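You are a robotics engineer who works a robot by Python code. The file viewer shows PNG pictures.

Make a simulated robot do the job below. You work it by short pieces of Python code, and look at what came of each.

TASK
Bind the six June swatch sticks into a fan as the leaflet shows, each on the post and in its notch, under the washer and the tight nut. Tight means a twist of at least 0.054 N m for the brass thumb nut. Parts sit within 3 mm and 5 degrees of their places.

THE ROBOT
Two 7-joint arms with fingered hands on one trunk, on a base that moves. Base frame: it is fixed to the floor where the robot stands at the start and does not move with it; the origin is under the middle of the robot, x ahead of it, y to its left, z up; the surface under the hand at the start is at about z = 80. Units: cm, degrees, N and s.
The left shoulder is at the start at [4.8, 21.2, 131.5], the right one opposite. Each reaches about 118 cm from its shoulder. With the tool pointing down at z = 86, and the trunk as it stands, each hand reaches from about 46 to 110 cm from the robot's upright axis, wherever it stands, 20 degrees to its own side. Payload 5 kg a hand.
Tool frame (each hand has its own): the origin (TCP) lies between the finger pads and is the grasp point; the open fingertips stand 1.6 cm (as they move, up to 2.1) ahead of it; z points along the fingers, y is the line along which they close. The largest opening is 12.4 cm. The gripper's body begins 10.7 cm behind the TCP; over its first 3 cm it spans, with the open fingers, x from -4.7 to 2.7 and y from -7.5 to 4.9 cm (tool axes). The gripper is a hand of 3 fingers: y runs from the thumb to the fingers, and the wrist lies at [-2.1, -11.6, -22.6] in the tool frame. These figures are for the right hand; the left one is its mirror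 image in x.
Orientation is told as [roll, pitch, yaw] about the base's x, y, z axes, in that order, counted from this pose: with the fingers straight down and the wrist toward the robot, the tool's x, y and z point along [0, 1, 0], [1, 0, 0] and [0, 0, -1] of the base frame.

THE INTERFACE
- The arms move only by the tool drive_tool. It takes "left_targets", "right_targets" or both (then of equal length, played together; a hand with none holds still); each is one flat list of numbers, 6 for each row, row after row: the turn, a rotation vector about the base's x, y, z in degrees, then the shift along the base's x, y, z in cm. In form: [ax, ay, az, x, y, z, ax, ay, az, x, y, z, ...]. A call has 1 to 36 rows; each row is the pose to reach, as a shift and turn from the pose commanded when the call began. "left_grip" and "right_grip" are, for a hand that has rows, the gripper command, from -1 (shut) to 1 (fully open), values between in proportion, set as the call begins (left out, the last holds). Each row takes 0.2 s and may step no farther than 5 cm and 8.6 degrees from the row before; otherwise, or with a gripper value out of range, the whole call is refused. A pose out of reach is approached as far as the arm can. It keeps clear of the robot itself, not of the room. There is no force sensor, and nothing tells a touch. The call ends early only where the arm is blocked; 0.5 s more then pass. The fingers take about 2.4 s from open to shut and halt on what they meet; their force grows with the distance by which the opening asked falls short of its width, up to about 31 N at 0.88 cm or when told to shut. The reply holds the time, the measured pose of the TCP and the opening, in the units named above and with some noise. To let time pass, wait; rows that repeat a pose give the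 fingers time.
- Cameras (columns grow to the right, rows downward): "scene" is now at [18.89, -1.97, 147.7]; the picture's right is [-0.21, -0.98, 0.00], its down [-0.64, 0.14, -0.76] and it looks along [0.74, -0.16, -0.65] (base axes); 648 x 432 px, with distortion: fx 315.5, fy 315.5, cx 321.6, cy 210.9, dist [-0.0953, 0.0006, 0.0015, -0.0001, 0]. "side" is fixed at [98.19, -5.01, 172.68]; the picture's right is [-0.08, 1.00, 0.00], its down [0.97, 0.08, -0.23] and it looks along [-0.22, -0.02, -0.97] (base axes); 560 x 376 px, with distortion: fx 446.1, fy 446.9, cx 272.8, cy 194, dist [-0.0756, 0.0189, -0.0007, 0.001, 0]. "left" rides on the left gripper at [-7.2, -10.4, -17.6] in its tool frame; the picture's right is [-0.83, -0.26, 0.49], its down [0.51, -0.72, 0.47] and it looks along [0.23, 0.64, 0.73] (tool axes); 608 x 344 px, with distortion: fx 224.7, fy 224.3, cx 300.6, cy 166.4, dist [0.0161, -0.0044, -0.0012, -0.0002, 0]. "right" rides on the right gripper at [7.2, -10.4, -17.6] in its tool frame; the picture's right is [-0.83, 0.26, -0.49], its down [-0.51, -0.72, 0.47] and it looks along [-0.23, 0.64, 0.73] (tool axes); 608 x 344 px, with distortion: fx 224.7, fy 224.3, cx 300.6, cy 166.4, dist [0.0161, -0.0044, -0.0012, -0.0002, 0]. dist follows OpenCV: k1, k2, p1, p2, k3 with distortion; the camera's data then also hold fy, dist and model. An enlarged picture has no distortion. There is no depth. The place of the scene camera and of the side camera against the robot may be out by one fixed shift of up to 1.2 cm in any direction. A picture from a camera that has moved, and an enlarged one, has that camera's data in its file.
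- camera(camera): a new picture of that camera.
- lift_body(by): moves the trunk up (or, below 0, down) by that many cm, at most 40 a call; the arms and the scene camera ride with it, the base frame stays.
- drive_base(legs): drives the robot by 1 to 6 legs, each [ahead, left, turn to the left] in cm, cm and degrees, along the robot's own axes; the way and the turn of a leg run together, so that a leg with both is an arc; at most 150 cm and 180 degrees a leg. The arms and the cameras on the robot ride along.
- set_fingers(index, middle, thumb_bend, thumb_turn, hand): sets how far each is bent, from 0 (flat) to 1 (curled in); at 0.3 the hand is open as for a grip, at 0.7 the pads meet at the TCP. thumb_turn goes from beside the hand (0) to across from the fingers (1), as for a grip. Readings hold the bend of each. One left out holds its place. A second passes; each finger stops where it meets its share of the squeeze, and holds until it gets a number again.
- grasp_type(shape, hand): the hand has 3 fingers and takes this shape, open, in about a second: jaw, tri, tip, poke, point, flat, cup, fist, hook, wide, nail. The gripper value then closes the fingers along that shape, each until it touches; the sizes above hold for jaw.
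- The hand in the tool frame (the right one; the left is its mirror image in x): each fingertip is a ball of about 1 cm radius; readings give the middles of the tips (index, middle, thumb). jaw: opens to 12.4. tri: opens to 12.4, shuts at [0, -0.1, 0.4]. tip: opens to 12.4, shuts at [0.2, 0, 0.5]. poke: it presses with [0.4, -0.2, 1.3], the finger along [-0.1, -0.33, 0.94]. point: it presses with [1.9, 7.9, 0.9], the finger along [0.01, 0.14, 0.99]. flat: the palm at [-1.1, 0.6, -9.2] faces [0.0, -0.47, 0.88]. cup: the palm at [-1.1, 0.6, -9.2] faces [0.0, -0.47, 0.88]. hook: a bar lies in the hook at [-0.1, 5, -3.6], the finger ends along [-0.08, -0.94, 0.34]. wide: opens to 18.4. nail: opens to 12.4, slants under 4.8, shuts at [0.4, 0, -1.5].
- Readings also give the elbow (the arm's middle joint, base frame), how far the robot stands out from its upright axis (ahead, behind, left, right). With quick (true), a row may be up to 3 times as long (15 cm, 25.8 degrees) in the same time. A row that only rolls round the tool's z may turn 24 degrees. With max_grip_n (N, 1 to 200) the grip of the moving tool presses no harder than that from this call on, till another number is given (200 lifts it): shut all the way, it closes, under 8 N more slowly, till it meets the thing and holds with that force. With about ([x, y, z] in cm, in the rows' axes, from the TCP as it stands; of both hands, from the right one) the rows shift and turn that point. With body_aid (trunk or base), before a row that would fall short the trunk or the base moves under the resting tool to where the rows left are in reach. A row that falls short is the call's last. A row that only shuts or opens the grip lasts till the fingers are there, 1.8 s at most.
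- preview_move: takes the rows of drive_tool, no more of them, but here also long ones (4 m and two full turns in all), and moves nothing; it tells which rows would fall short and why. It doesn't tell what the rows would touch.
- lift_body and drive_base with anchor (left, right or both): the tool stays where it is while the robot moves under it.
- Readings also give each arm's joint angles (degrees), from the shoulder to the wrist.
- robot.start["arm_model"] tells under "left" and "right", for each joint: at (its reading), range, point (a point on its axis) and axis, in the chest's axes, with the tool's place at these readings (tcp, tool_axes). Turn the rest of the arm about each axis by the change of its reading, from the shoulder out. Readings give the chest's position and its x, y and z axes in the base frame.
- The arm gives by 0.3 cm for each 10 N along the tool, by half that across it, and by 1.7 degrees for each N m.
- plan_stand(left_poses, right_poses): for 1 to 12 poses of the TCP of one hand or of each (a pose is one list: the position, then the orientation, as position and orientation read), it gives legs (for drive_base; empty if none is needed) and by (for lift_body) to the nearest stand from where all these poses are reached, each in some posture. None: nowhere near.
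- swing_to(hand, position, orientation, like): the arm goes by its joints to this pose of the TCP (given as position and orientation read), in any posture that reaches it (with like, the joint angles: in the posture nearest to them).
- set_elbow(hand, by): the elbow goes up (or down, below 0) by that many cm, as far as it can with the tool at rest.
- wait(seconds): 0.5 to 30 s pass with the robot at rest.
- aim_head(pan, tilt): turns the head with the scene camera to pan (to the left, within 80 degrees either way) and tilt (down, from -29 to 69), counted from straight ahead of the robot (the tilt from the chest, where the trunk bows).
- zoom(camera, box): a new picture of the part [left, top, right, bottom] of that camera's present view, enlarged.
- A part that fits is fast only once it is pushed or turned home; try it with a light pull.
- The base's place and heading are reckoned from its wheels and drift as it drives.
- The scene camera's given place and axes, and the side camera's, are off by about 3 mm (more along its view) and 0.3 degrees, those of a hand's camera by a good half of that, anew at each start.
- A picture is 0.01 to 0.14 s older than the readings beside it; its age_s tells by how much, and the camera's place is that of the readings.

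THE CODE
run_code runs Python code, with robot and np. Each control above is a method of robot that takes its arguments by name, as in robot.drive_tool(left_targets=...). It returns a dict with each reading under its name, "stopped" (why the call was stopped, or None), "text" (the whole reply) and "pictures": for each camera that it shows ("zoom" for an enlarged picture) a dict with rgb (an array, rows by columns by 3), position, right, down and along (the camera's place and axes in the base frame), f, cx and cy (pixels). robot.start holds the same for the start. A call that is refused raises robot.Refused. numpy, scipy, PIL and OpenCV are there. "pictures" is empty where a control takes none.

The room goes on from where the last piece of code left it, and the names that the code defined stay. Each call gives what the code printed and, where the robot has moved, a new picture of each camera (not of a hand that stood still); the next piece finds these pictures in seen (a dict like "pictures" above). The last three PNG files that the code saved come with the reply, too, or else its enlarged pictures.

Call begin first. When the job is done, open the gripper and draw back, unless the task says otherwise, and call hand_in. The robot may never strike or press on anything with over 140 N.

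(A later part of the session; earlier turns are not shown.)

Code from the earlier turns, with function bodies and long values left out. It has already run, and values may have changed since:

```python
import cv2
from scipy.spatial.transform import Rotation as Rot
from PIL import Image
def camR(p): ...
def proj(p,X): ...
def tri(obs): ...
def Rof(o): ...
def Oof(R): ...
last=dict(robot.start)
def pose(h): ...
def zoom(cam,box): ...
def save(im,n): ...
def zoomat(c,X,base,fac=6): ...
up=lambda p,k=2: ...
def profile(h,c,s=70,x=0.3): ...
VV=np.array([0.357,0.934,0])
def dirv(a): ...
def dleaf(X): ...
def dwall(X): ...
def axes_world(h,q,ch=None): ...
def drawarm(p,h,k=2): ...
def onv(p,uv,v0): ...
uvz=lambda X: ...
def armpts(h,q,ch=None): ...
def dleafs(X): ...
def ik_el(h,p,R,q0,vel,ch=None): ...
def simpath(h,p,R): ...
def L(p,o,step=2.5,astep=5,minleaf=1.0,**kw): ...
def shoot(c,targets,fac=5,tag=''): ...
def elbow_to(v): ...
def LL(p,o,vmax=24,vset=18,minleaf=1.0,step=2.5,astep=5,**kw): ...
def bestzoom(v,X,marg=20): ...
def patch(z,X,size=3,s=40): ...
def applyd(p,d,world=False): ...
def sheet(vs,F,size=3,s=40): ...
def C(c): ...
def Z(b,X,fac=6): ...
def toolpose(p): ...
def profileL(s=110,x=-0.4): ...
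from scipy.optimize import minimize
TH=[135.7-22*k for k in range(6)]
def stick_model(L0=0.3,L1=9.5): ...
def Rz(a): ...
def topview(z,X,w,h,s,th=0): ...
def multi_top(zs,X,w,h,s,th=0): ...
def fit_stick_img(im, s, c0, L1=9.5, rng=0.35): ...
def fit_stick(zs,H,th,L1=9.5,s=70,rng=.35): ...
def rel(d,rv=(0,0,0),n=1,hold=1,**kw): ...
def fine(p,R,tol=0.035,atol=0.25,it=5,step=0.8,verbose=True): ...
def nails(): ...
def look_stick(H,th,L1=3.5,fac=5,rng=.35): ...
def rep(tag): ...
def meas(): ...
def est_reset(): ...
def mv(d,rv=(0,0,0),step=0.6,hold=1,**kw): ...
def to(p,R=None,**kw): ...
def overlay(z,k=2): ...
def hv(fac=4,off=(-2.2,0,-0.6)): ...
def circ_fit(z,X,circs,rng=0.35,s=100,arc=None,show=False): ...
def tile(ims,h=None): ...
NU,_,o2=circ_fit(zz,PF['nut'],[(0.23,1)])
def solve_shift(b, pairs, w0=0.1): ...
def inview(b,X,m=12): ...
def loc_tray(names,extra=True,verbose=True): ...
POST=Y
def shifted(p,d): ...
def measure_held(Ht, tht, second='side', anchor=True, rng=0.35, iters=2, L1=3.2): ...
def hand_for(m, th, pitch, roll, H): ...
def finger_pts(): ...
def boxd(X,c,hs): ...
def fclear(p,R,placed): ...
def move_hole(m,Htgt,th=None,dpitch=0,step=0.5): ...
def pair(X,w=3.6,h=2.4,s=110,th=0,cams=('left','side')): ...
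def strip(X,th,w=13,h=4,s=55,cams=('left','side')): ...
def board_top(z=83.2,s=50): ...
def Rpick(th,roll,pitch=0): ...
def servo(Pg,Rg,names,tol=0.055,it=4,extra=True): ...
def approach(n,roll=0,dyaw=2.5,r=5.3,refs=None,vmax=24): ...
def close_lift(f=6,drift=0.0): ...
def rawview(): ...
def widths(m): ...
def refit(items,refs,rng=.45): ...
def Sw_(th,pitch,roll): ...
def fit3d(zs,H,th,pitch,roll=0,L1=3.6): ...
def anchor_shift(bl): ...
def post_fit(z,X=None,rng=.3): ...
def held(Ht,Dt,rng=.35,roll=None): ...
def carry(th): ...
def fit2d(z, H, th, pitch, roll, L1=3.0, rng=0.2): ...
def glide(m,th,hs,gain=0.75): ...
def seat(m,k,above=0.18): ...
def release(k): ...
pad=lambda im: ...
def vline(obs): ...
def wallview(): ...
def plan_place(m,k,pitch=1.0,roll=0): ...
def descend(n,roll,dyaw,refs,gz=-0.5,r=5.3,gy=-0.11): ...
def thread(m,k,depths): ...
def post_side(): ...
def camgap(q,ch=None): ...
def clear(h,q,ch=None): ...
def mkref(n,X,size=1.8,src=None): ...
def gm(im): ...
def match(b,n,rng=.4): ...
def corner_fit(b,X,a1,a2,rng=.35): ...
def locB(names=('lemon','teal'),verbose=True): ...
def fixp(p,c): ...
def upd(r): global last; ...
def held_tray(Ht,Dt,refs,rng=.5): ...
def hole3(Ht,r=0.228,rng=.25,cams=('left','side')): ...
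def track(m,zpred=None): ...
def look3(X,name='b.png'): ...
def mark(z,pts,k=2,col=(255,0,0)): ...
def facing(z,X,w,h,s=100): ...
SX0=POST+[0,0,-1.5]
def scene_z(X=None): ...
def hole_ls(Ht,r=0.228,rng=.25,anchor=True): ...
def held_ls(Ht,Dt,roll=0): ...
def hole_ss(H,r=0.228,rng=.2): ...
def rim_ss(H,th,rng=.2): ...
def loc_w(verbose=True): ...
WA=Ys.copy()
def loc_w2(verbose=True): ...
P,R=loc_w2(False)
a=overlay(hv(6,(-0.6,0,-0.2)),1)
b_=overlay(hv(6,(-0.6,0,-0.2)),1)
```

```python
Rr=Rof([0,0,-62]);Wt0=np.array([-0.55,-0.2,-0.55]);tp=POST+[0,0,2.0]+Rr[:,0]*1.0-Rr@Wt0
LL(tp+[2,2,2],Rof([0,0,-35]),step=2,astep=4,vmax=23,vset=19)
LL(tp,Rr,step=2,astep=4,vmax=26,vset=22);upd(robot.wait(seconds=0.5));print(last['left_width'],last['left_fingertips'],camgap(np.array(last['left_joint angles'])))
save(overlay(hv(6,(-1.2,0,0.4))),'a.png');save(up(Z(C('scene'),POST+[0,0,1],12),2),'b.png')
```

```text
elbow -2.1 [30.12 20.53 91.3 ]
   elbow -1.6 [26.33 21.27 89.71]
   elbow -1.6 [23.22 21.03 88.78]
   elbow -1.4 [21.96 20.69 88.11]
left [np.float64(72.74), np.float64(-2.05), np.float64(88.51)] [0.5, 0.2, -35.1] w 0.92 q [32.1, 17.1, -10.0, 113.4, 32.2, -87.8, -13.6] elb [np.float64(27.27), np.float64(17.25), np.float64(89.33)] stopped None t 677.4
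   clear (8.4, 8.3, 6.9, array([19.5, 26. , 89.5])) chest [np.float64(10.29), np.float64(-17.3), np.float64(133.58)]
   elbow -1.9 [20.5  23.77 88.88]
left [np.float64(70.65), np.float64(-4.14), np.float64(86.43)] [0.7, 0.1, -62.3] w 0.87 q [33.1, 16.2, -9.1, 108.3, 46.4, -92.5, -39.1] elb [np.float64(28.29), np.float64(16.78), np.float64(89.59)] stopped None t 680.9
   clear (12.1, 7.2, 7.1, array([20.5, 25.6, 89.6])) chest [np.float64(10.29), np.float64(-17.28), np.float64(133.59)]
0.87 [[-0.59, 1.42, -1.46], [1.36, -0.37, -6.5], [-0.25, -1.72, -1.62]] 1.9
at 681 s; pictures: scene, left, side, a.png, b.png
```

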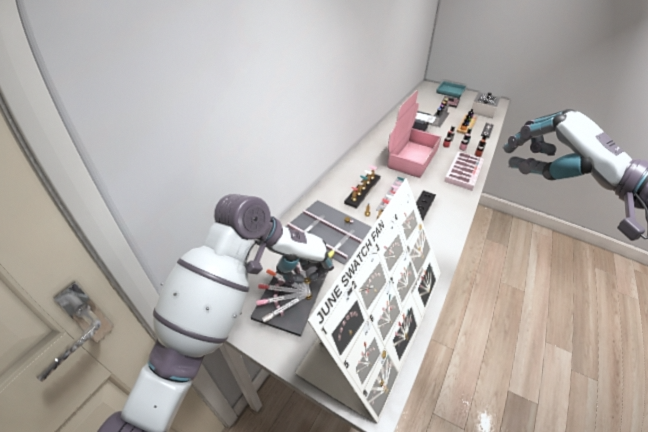

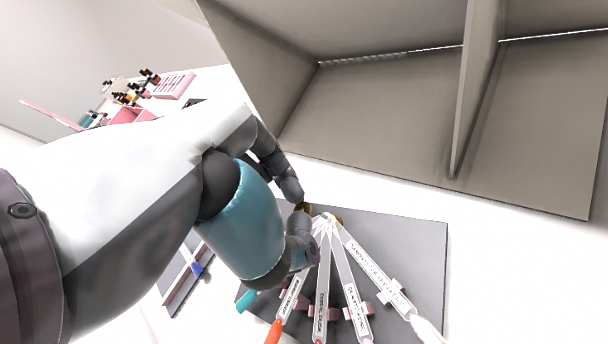

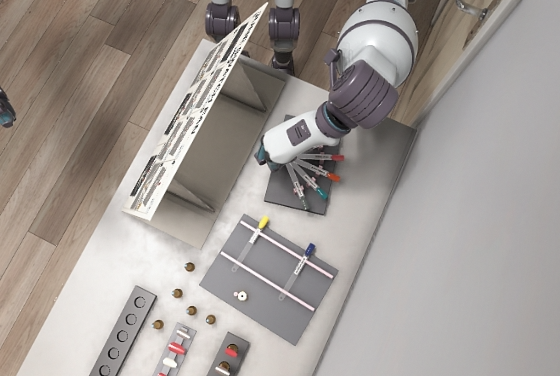

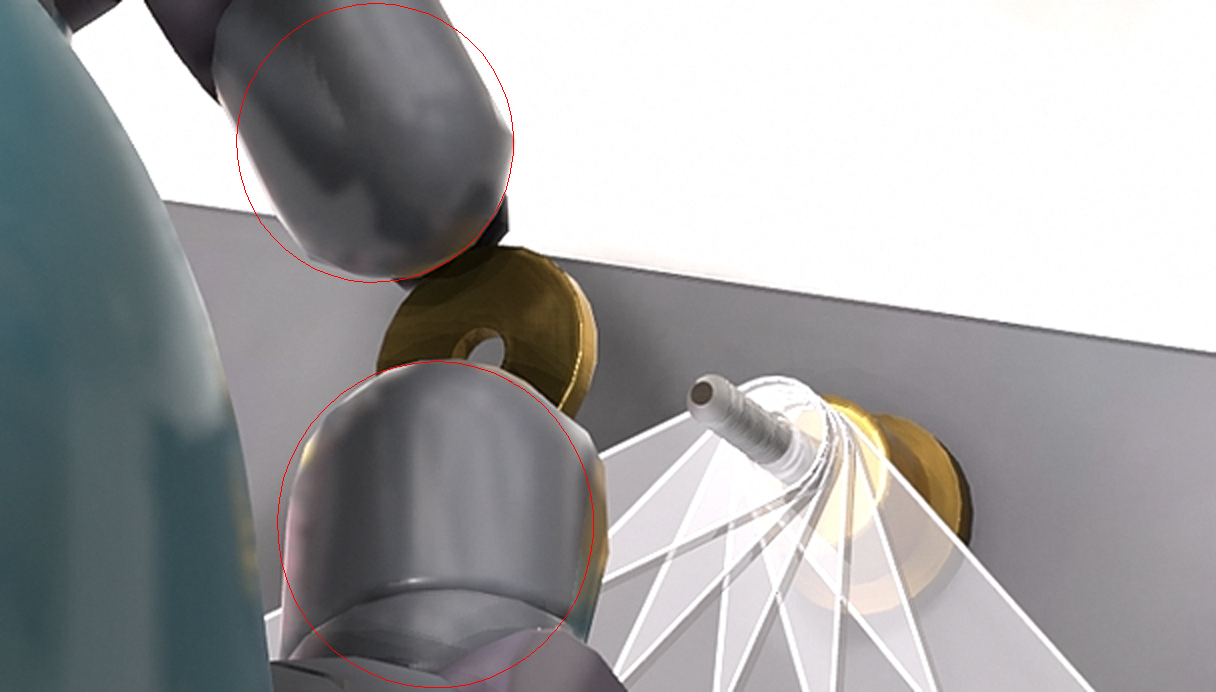

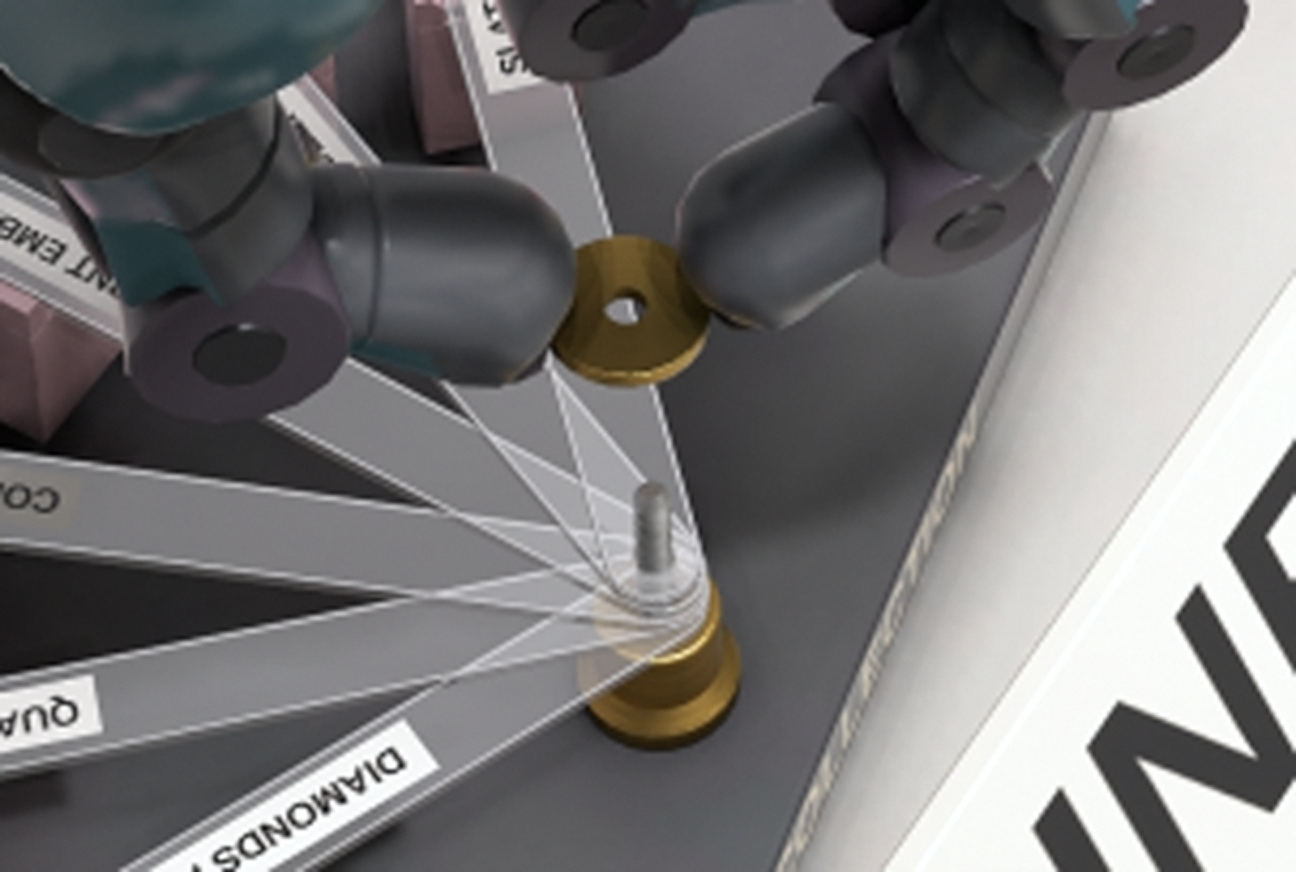

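```python
bc=C('scene');fs=[facing(Z(bc,POST,6),SX0,3,5,150) for i in range(4)];A=np.mean([f[0].astype(float) for f in fs],0);U,V=fs[0][1:]
def showanchor(off):
    o=np.clip((A-40)*1.5,0,255).astype(np.uint8).copy();o2=o.copy()
    for zz,r in ((POST[2],0.11),(POST[2]-0.1,0.19),(83.95,0.515),(82.75,0.65),(81.25,0.88)):
        for a in np.linspace(0,6.28,30):
            Q=np.r_[POST[:2],zz]+r*np.array([np.cos(a),np.sin(a),0])-SX0;cv2.circle(o2,(int(225+off[0]+Q@U*150),int(375+off[1]+Q@V*150)),1,(255,0,0),-1)
    return np.hstack([o,o2])
bl=C('left');Y,sc,o=circ_fit(Z(bl,POST),POST,[(0.105,1)],rng=.25,s=200);print(Y-POST,sc)
save(showanchor((0,0)),'a.png');save(o,'b.png')
```

```text
[0.07 0.11 0.  ] 0.8593320140526216
at 681 s; pictures: a.png, b.png
```

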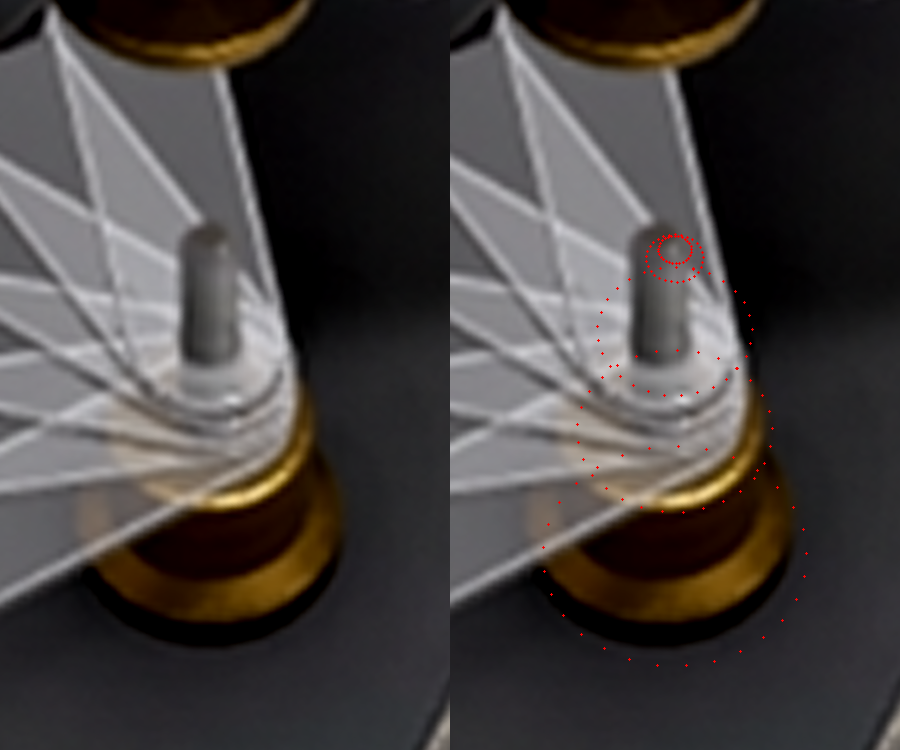

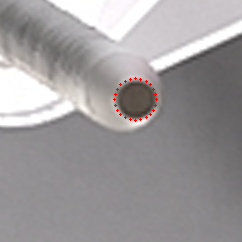

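```python
STP=A[535:700,60:370].astype(np.float32);SOFF=np.array([-16,-14])
def anchor2(bl):
    z=Z(bl,POST);Y,sc,o=circ_fit(z,POST,[(0.1,1)],rng=.25,s=200);d,_,_=solve_shift(bl,[(POST,Y)]);return d,sc,o
def disc_pts(x,r,dz=0,n=60):
    Rw=Rot.from_rotvec([x[3],x[4],0],degrees=True).as_matrix();T=np.linspace(0,2*np.pi,n,endpoint=False)
    return (np.c_[r*np.cos(T),r*np.sin(T),np.full(n,dz)])@Rw.T+x[:3]
def gold(z):
    a=z['rgb'].astype(np.float32)+6;return np.clip(((a[...,0]+a[...,1])/2-a[...,2])/((a[...,0]+a[...,1])/2)/0.5,0,1)
def pin(z,Q):
    Y=(Q-z['position'])@camR(z);return np.c_[z['f']*Y[:,0]/Y[:,2]+z['cx'],z['f']*Y[:,1]/Y[:,2]+z['cy']]
def disc_mask(z,x,R_,r_,t,box,ss=3):
    m=np.zeros(((box[3]-box[1])*ss,(box[2]-box[0])*ss),np.uint8)
    f=lambda Q:np.round(((pin(z,Q)-box[:2]+.5)*ss-.5)*16).astype(np.int32)
    cv2.fillConvexPoly(m,cv2.convexHull(f(np.vstack([disc_pts(x,R_),disc_pts(x,R_,-t)]))),255,cv2.LINE_AA,4)
    h1=np.zeros_like(m);h2=np.zeros_like(m);cv2.fillConvexPoly(h1,f(disc_pts(x,r_)),255,cv2.LINE_AA,4);cv2.fillConvexPoly(h2,f(disc_pts(x,r_,-t)),255,cv2.LINE_AA,4)
    return cv2.resize((m.astype(np.float32)-np.minimum(h1,h2))/255,None,fx=1/ss,fy=1/ss,interpolation=cv2.INTER_AREA)
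def drawdisc(z,x,R_,r_,t,k=4,half=1.5):
    c=pin(z,x[None,:3])[0];s=z['f']/np.linalg.norm(x[:3]-z['position']);k=420/(2*half*s)
    M=np.array([[k,0,210-k*c[0]],[0,k,210-k*c[1]]]);im=cv2.warpAffine(z['rgb'],M,(420,420),flags=cv2.INTER_CUBIC);im=(255*(im/255.)**0.7).astype(np.uint8)
    for r,dz,n,col in((R_,0,40,(255,0,0)),(R_,-t,40,(0,0,255)),(r_,0,14,(255,0,0)),(r_,-t,14,(0,0,255))):
        for p in pin(z,disc_pts(x,r,dz,n)): cv2.circle(im,tuple(int(round(a)) for a in (p-c)*k+210),1,col,-1)
    return im
def two_views():
    bl=C('left');P,R=toolpose(bl);d,psc,po=anchor2(bl);zl=shifted(Z(bl,P+R@np.array([-0.6,-0.1,-0.5])),d);zc,dc,sc=scene_z();print('  shift',d,round(psc,2),'scene',dc,round(sc,2));return zl,zc,P+d,R
zl,zc,P,R=two_views()
x=np.r_[P+R@np.array([-0.55,-0.2,-0.6]),0,0]
save(np.hstack([drawdisc(z,x,.885,.225,.2) for z in(zl,zc)]),'a.png')
```

```text
shift [-0.07 -0.11 -0.  ] 0.89 scene [-0.05 -0.12 -0.05] 1.0
at 681 s; pictures: a.png
```

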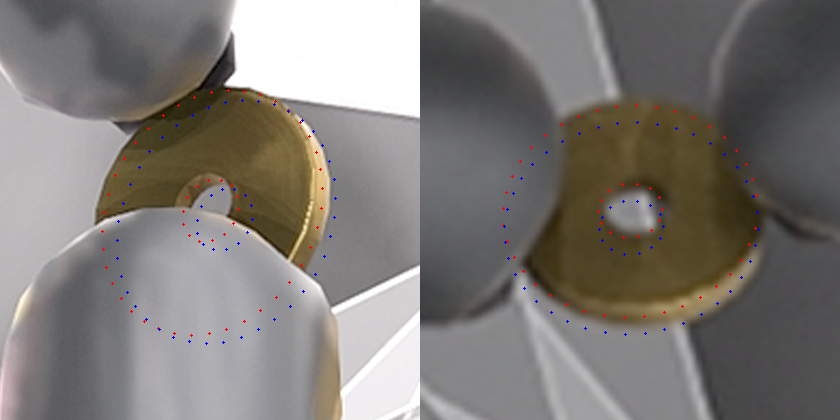

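```python
def fit_disc(zs,x0,P,R,R_=.885,r_=.225,t=.2,free=(0,1,2,3,4),rad=1.12,show=True,extra=None):
    ft=np.array(last['left_fingertips']);dat=[]
    for z in zs:
        c=pin(z,x0[None,:3])[0];s=z['f']/np.linalg.norm(x0[:3]-z['position']);box=np.r_[c-1.45*s,c+1.45*s].astype(int);g=gold(z)[box[1]:box[3],box[0]:box[2]]
        w=np.ones(g.shape,np.uint8)
        for tip,dr in((ft[0],np.array([0,1,-0.2])),(ft[2],np.array([0,-1,-0.2]))):
            for a in(0,.5,1,1.5):
                X=P+R@(tip+dr*a);u=pin(z,X[None])[0]-box[:2];cv2.circle(w,tuple(int(round(q)) for q in u),int(rad*z['f']/np.linalg.norm(X-z['position'])),0,-1)
        if extra is not None: w=w*extra(z,box)
        dat.append((z,box,np.clip((g-0.25)/0.5,0,1),w.astype(np.float32),s))
    sc=np.array([.04,.04,.05,3,3]);fr=list(free)
    def f(y):
        x=x0.copy();x[fr]+=y*sc[fr];return sum((np.abs(disc_mask(z,x,R_,r_,t,box)-g)*w).sum()/s**2 for z,box,g,w,s in dat)
    y=np.zeros(len(fr))
    for i in range(2):
        r=minimize(f,y,method='Nelder-Mead',options=dict(initial_simplex=y+np.vstack([np.zeros(len(fr)),np.eye(len(fr))]),xatol=.03,fatol=1e-4,maxfev=400));y=r.x
    x=x0.copy();x[fr]+=y*sc[fr]
    if show: save(np.hstack([drawdisc(z,x,R_,r_,t) for z in zs]),'fit.png')
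    return x,r.fun
for t in (0.16,0.2,0.24):
    xx,e=fit_disc([zl,zc],x,P,R,t=t);n=Rot.from_rotvec([xx[3],xx[4],0],degrees=True).apply([0,0,1.]);print(t,xx[:3]-POST,xx[3:],round(e,3),R.T@(xx[:3]-P),R.T@n)
xx,e=fit_disc([zl,zc],x,P,R,t=.2)
```

```text
0.16 [0.81 0.38 2.07] [1.5  0.22] 0.255 [-0.51 -0.14 -0.59] [ 0.    0.02 -1.  ]
0.2 [0.83 0.37 2.07] [2.12 1.8 ] 0.273 [-0.5  -0.12 -0.59] [ 0.02  0.05 -1.  ]
0.24 [0.83 0.38 2.09] [1.98 3.4 ] 0.301 [-0.5  -0.12 -0.61] [ 0.05  0.06 -1.  ]
at 681 s; pictures: fit.png
```

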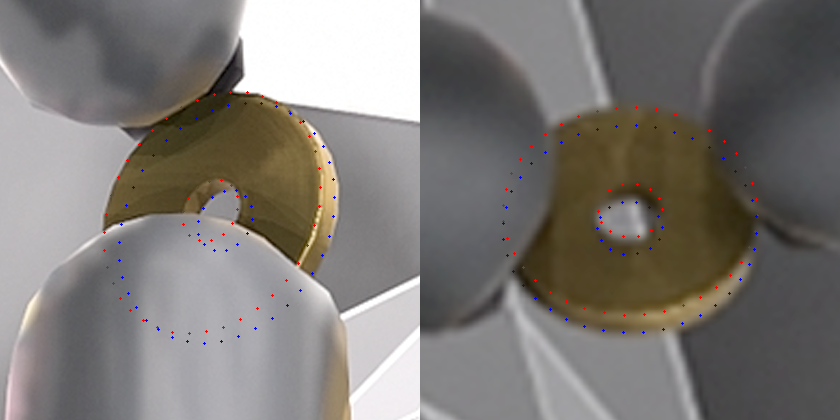

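```python
for R_ in (0.885,0.9,0.915):
    xx,e=fit_disc([zl,zc],x,P,R,R_=R_,t=.17,show=False);print(R_,xx[:3]-POST,xx[3:],round(e,3),R.T@(xx[:3]-P))
xx,e=fit_disc([zl,zc],x,P,R,R_=.9,t=.17,show=False);Wt=R.T@(xx[:3]-P);Wn=xx[3:].copy()
def make_left_refs():
    global LREF
    bl=C('left');d,psc,po=anchor2(bl);LREF=[]
    for X in (np.r_[POST[:2],82.95]+dirv(TH[0])*5.2,np.r_[POST[:2],82.95]+dirv(TH[0])*8.6,np.r_[POST[:2],83.15]+dirv(TH[1])*7.3,np.r_[POST[:2],83.35]+dirv(TH[2])*7.3):
        LREF.append((X,patch(shifted(Z(bl,X),d),X,2.0,70)))
    return tile([t for X,t in LREF]+[po],200)
def left_loc(verbose=False):
    bl=C('left');pairs=[];ss=[]
    for X,t in LREF:
        uv=proj(bl,X)[0]
        if not(12<uv[0]<596 and 12<uv[1]<330): continue
        im=patch(Z(bl,X),X,2.8,70);r=cv2.matchTemplate(im.astype(np.float32).mean(2),t.astype(np.float32).mean(2),cv2.TM_CCOEFF_NORMED);r=cv2.resize(r,None,fx=4,fy=4,interpolation=cv2.INTER_CUBIC)
        j,i=np.unravel_index(r.argmax(),r.shape);c=(r.shape[0]-1)/2;ss.append(round(float(r.max()),2))
        if r.max()>0.6: pairs.append((X,X+[(i-c)/280,-(j-c)/280,0]))
    d,rs,sd=solve_shift(bl,pairs);P,R=toolpose(bl)
    if verbose: print('  left',d,rs,sd,ss)
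    return bl,d,P+d,R
save(make_left_refs(),'a.png');bl,d,P,R=left_loc(True)
def where(Wt,R_=.9,t=.17,r_=.225,refit=True):
    bl,d,P,R=left_loc(True);zl=shifted(Z(bl,P+R@Wt),d);zc,dc,sc=scene_z()
    x0=np.r_[P+R@Wt,Wn];xx,e=fit_disc([zl,zc],x0,P,R,R_=R_,r_=r_,t=t,free=(0,1,2))
    print('  pred',x0[:3]-POST,'fit',xx[:3]-POST,round(e,2),'tool',R.T@(xx[:3]-P),'scene',round(sc,2));return (xx[:3]+x0[:3])/2,P,R
W=P+R@Wt;rel(POST+[0,0,1.1]-W,n=3,hold=2);W,P,R=where(Wt)
```

```text
0.885 [0.81 0.38 2.07] [1.67 0.56] 0.258 [-0.51 -0.13 -0.59]
0.9 [0.82 0.39 2.07] [1.64 2.11] 0.275 [-0.5  -0.14 -0.59]
0.915 [0.84 0.39 2.04] [1.27 3.52] 0.297 [-0.48 -0.13 -0.56]
  left [-0.07 -0.11 -0.01] [0.001, 0.002, 0.002, 0.002] [0.02 0.01 0.05] [1.0, 1.0, 1.0, 1.0]
  left [-0.19 -0.09 -0.06] [0.004, 0.011, 0.002, 0.009] [0.02 0.01 0.05] [0.99, 0.98, 0.95, 0.97]
  pred [-0.03 -0.13  1.09] fit [-0.01 -0.15  1.06] 0.26 tool [-0.49 -0.11 -0.56] scene 0.99
at 683 s; pictures: scene, left, side, a.png, fit.png
```

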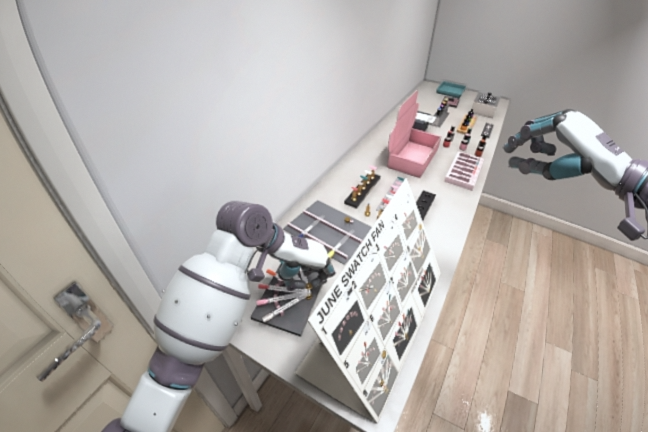

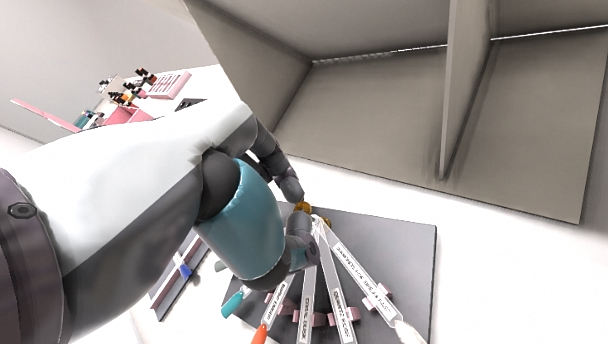

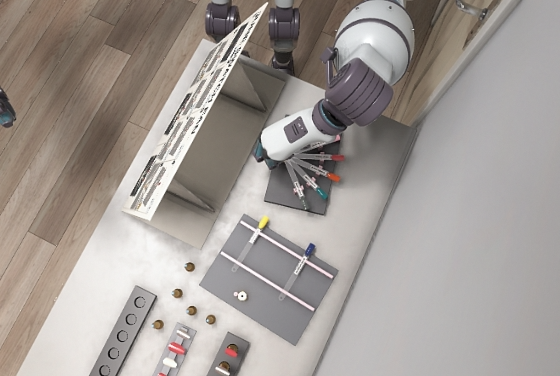

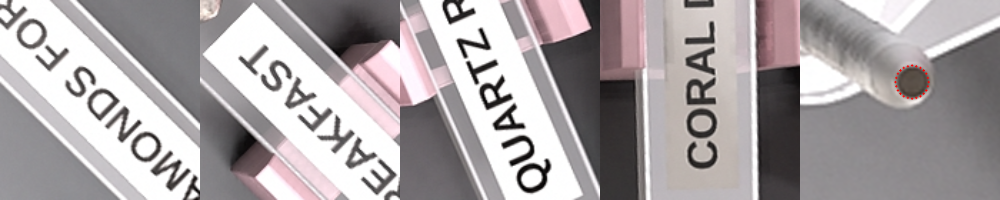

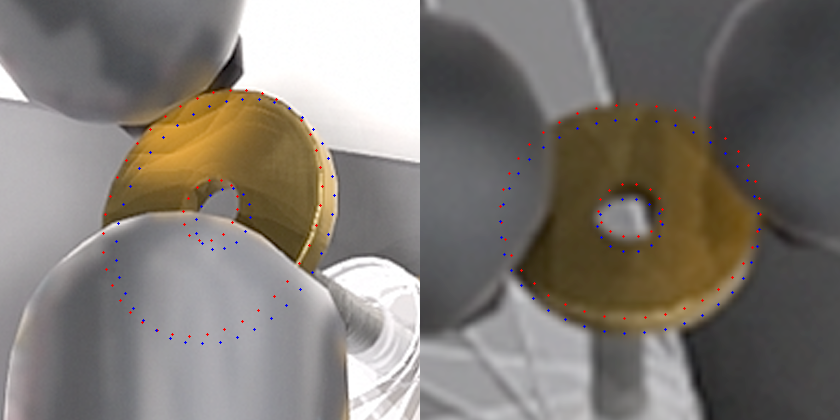

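```python
Wt=np.array([-0.5,-0.125,-0.58])
for h in (0.7,0.42):
    e=POST-W;g=1 if np.linalg.norm(e[:2])>0.2 else .75
    rel([e[0]*g,e[1]*g,POST[2]+h-W[2]],n=2,hold=2);W,P,R=where(Wt,R_=.89)
```

```text
left [-0.21 -0.07 -0.08] [0.004, 0.005, 0.003, 0.006] [0.02 0.01 0.05] [0.99, 0.97, 0.94, 0.98]
  pred [ 0.   -0.05  0.8 ] fit [ 0.02 -0.07  0.79] 0.24 tool [-0.49 -0.1  -0.57] scene 0.99
  left [-0.11 -0.08 -0.07] [0.003, 0.006, 0.004, 0.004] [0.02 0.01 0.05] [0.98, 0.97, 0.93, 0.98]
  pred [ 0.01 -0.04  0.45] fit [ 0.01 -0.05  0.44] 0.3 tool [-0.5  -0.11 -0.57] scene 0.99
at 684 s; pictures: scene, left, side, fit.png
```

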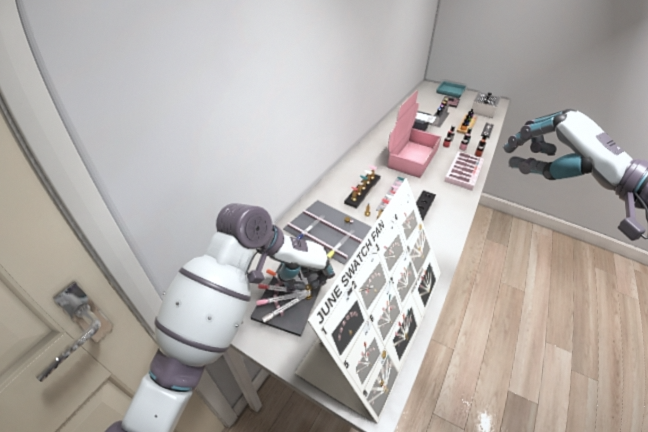

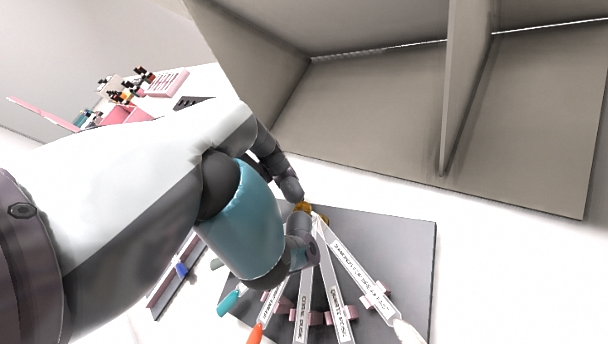

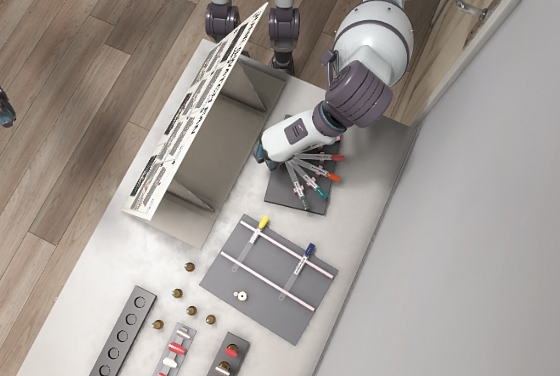

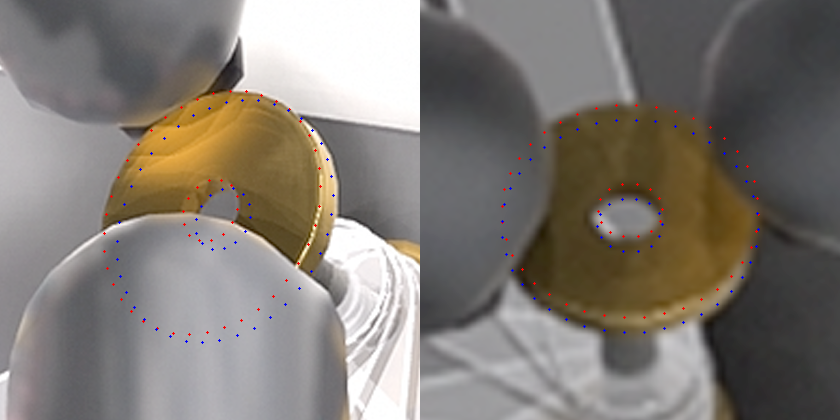

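```python
rel([-0.005,0.02,-0.22],n=2,hold=2);W,P,R=where(Wt,R_=.89);a=np.array(Image.open('fit.png'))
e=(POST-W)[:2]+[0,-0.02]
if np.linalg.norm(e)<0.07:
    rel([e[0]*.4,e[1]*.4,-0.24],n=2,hold=2);W,P,R=where(Wt,R_=.89);a=np.vstack([a,np.array(Image.open('fit.png'))])
save(a,'fit.png');print(last['left_width'],last['left_fingertips'])
```

```text
left [-0.07 -0.09 -0.06] [0.001, 0.002, 0.001, 0.004] [0.02 0.01 0.05] [0.98, 0.97, 0.93, 0.97]
  pred [ 0.02 -0.03  0.23] fit [ 0.03 -0.06  0.21] 0.32 tool [-0.49 -0.1  -0.56] scene 0.99
  left [-0.21  0.03 -0.16] [0.003, 0.002, 0.002, 0.006] [0.02 0.01 0.05] [0.98, 0.96, 0.9, 0.97]
  pred [-0.06  0.01 -0.08] fit [-0.03 -0.03 -0.09] 0.46 tool [-0.49 -0.08 -0.58] scene 0.98
0.87 [[-0.59, 1.42, -1.46], [1.36, -0.37, -6.5], [-0.25, -1.72, -1.62]]
at 686 s; pictures: scene, left, side, fit.png
```

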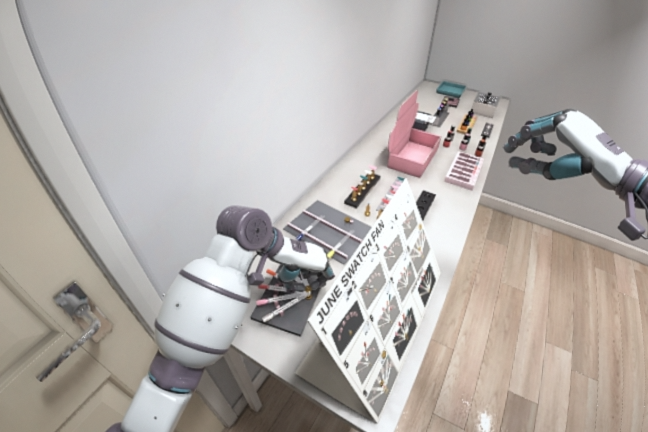

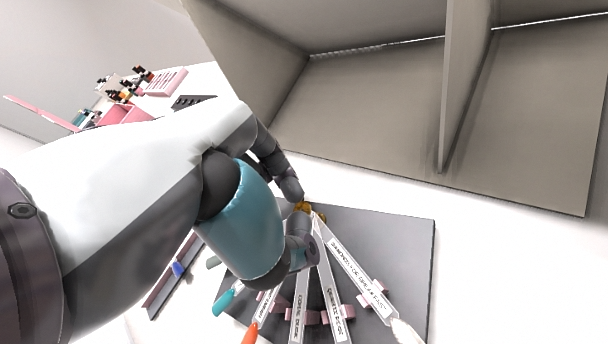

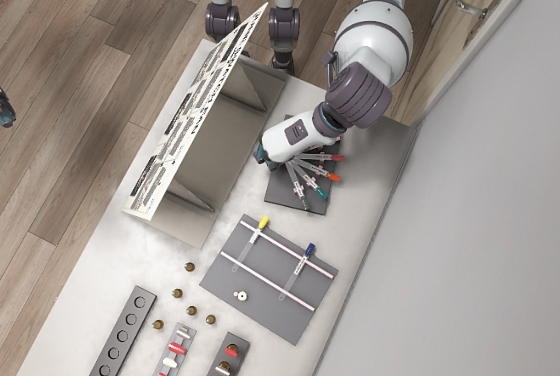

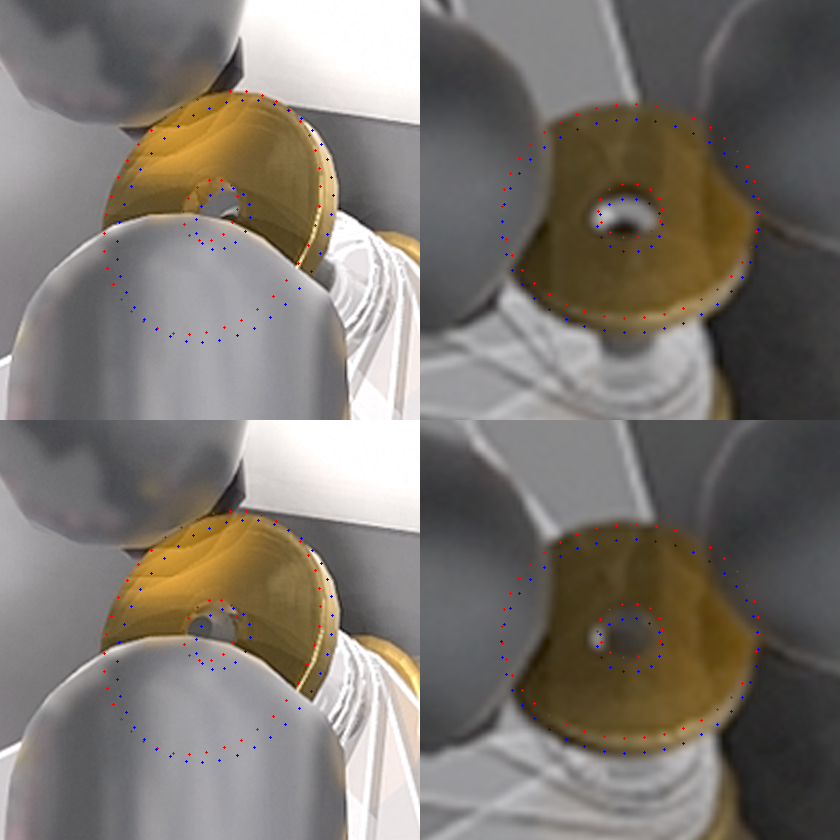

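```python
rel([0.02,-0.01,-0.25],n=2,hold=1);rel([0,0,-0.25],n=2,hold=2);W,P,R=where(Wt,R_=.89);a=np.array(Image.open('fit.png'))
print(fclear(P,R,6),last['left_fingertips'])
r=upd(robot.drive_tool(left_targets=[0]*6,left_grip=-0.70));upd(robot.wait(seconds=0.7));print(last['left_width'])
rel([0,0,1.6],n=4);rel(np.array([0,0,1.0])+Rr[:,0]*2.5,n=3,hold=2)
save(up(Z(C('left'),POST+[0,0,-0.7],6),2),'a.png');save(up(Z(C('scene'),POST,12),2),'b.png')
```

```text
left [-0.12  0.05 -0.09] [0.006, 0.006, 0.003, 0.003] [0.02 0.01 0.05] [0.98, 0.97, 0.91, 0.98]
  pred [ 0.05  0.02 -0.49] fit [ 0.07 -0.01 -0.5 ] 0.69 tool [-0.5  -0.08 -0.57] scene 0.98
(array([2.8 , 2.66, 2.47, 3.59, 5.28, 6.41]), array([1.25, 1.05, 0.85, 0.65, 0.46, 0.34])) [[-0.59, 1.42, -1.46], [1.36, -0.37, -6.5], [-0.25, -1.72, -1.62]]
1.82
at 692 s; pictures: scene, left, side, fit.png, a.png, b.png
```

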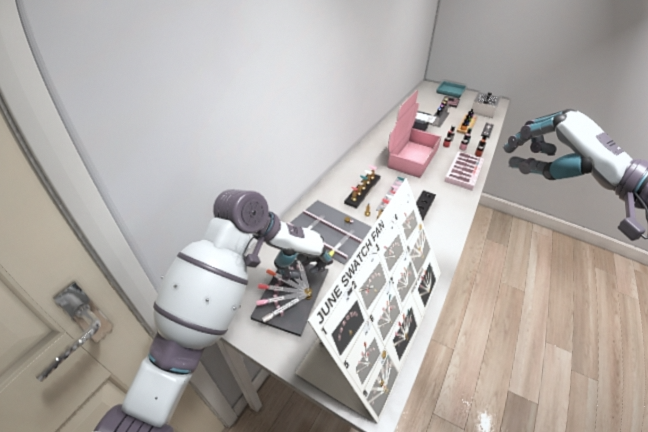

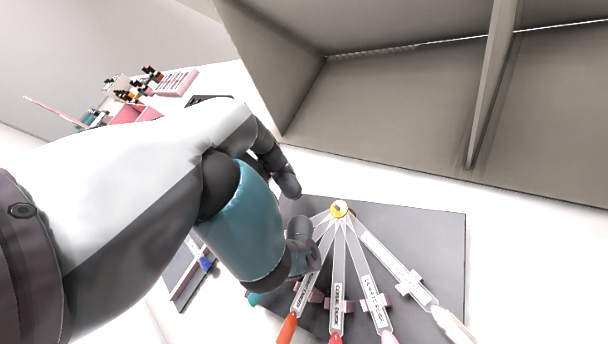

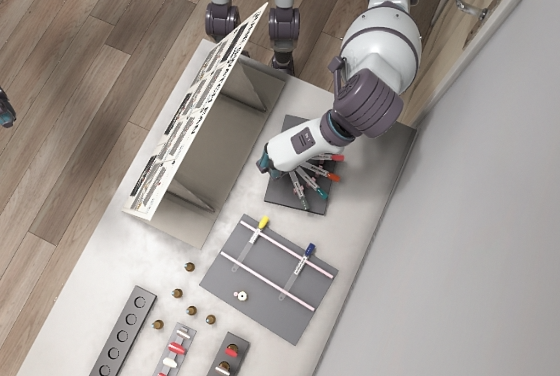

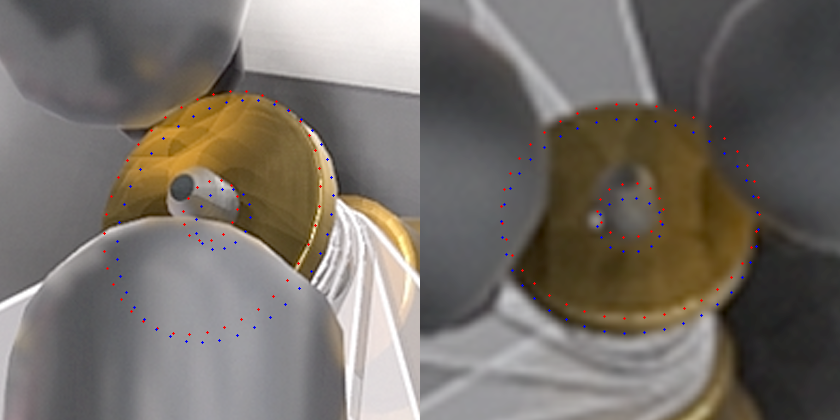

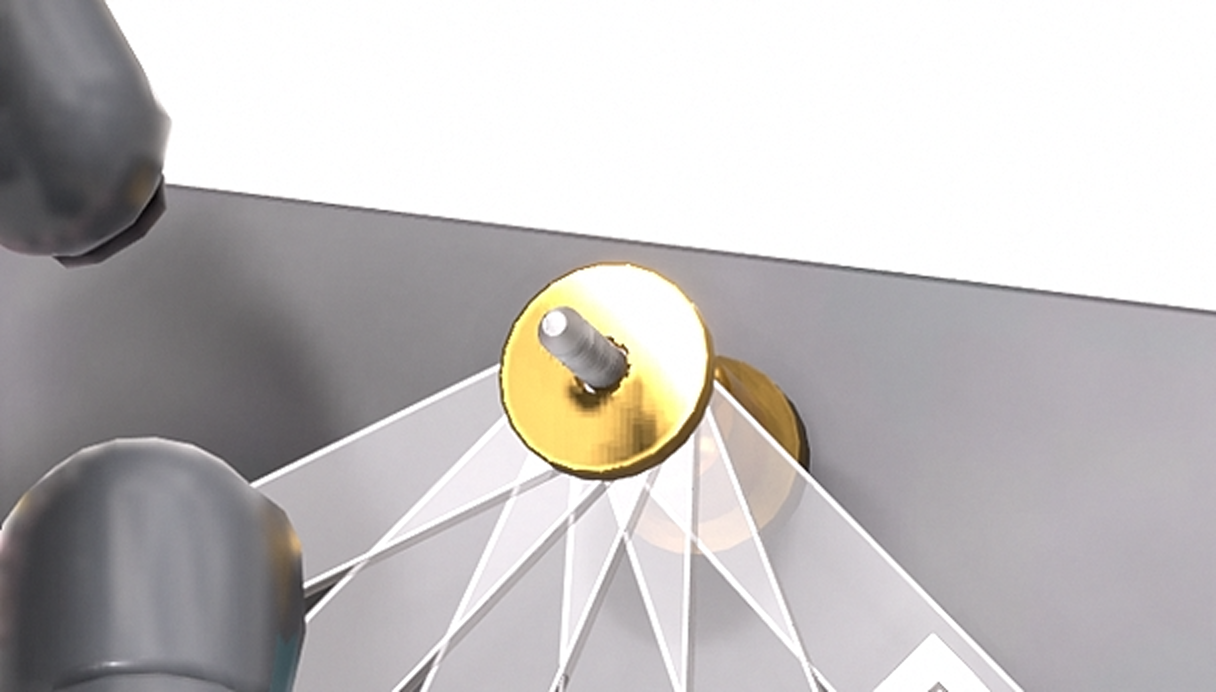

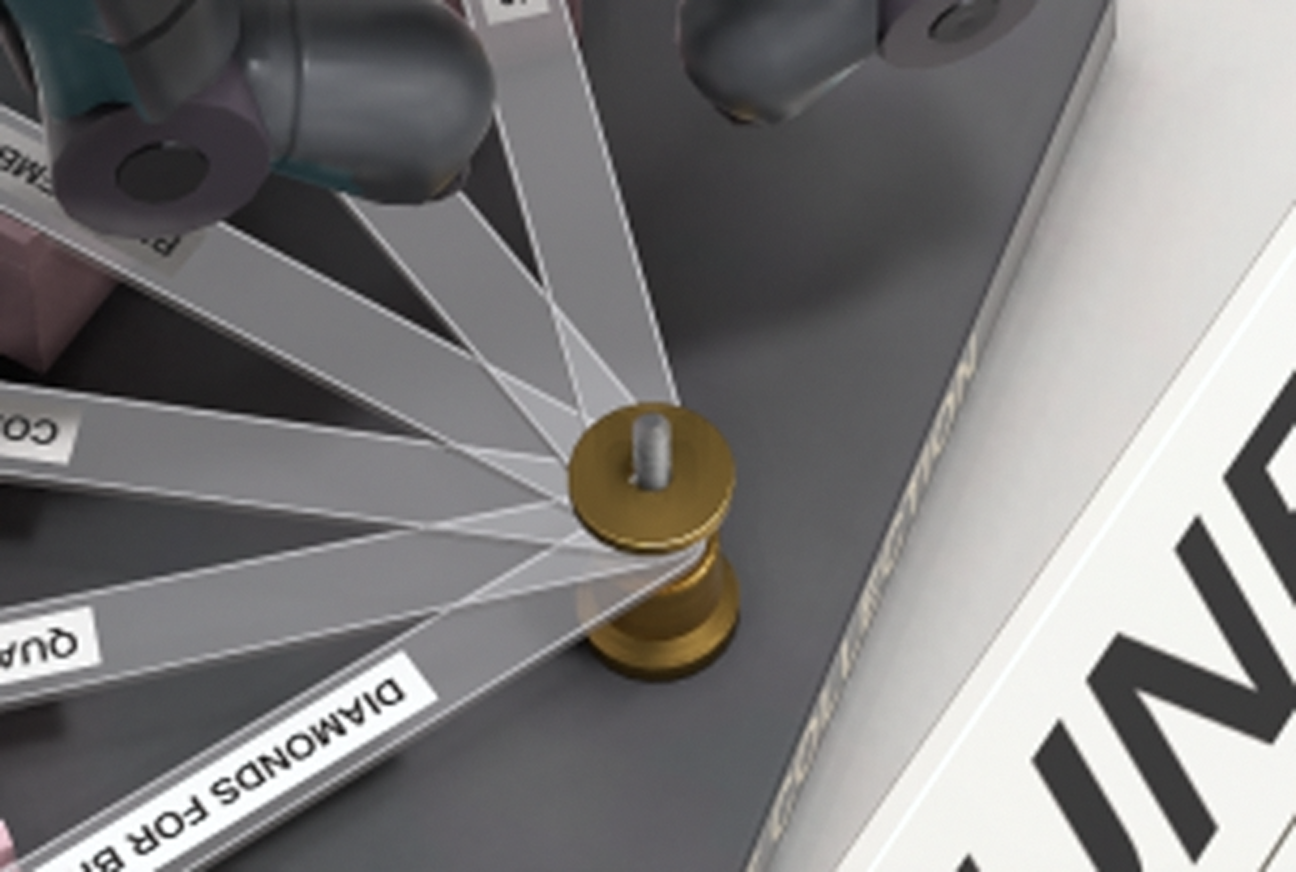

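```python
bl=C('left');Y,sc,o=post_fit(Z(bl,POST));d,_,_=solve_shift(bl,[(POST,Y)]);zl=shifted(Z(bl,POST),d);zc,dc,sc=scene_z();print(d,dc,sc)
X0=POST+[0,0,-0.9];obs=[];ims=[]
for z in (zl,zc):
    Y,s_,o=circ_fit(z,X0,[(0.875,1)],rng=.25);obs.append((z,proj(z,Y)[0]));ims.append(o)
WT,rs=tri(obs);print(WT-POST,WT,rs);save(tile(ims,300),'fit.png')
bc=C('scene');save(up(fixp(zoom('scene',[335,300,425,420]),'scene'),2),'a.png')
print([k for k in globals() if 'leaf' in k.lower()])
```

```text
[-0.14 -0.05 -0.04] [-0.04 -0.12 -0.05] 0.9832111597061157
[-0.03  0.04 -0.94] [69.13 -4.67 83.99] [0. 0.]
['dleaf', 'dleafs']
at 692 s; pictures: fit.png, a.png
```

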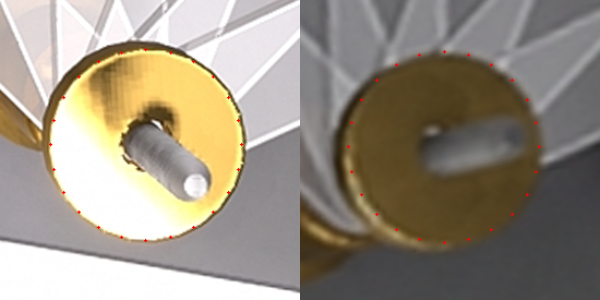

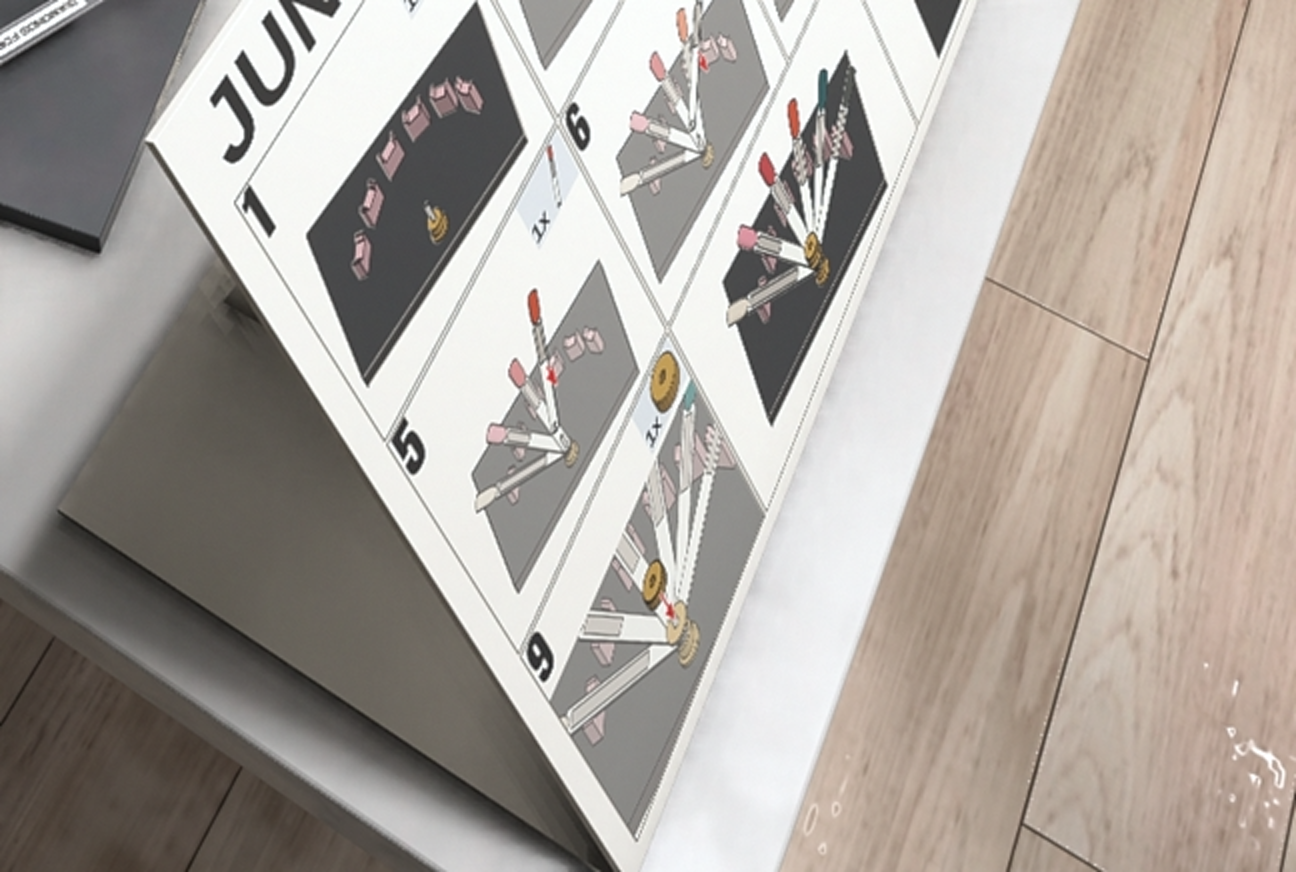

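```python
p,R=pose('left');LL(p+[1,1,1.5],[0,0,-30],vmax=24,vset=19)
LL([78,-3,88.5],[0,0,5],vmax=23,vset=19);upd(robot.wait(seconds=0.5))
b=C('left');print(proj(b,NU),b['position']);z1=Z(b,NU,10)
bc=C('scene');z2=Z(bc,NU,14)
save(up(z1,2),'a.png');save(up(z2,2),'b.png')
```

```text
elbow -1.7 [23.41 19.82 88.18]
   elbow -1.1 [21.87 20.31 88.03]
left [np.float64(72.72), np.float64(-2.36), np.float64(87.88)] [-0.1, -0.1, -29.9] w 1.82 q [30.4, 11.5, -6.6, 113.8, 25.6, -89.0, -13.7] elb [np.float64(26.24), np.float64(13.08), np.float64(87.89)] stopped None t 696.2
   clear (7.5, 10.5, 9.0, array([20. , 21.6, 88.1])) chest [np.float64(10.25), np.float64(-17.18), np.float64(133.58)]
left [np.float64(78.05), np.float64(-2.92), np.float64(88.31)] [-0.2, 0.0, 4.8] w 1.82 q [36.4, 13.7, -18.1, 110.1, 4.2, -90.0, 25.5] elb [np.float64(30.56), np.float64(14.13), np.float64(89.97)] stopped None t 698.6
   clear (3.3, 12.6, 10.4, array([23.8, 24.1, 89.8])) chest [np.float64(10.29), np.float64(-17.28), np.float64(133.41)]
[[337.72  93.82]] [ 68.51 -10.88 105.83]
at 699 s; pictures: scene, left, side, a.png, b.png
```

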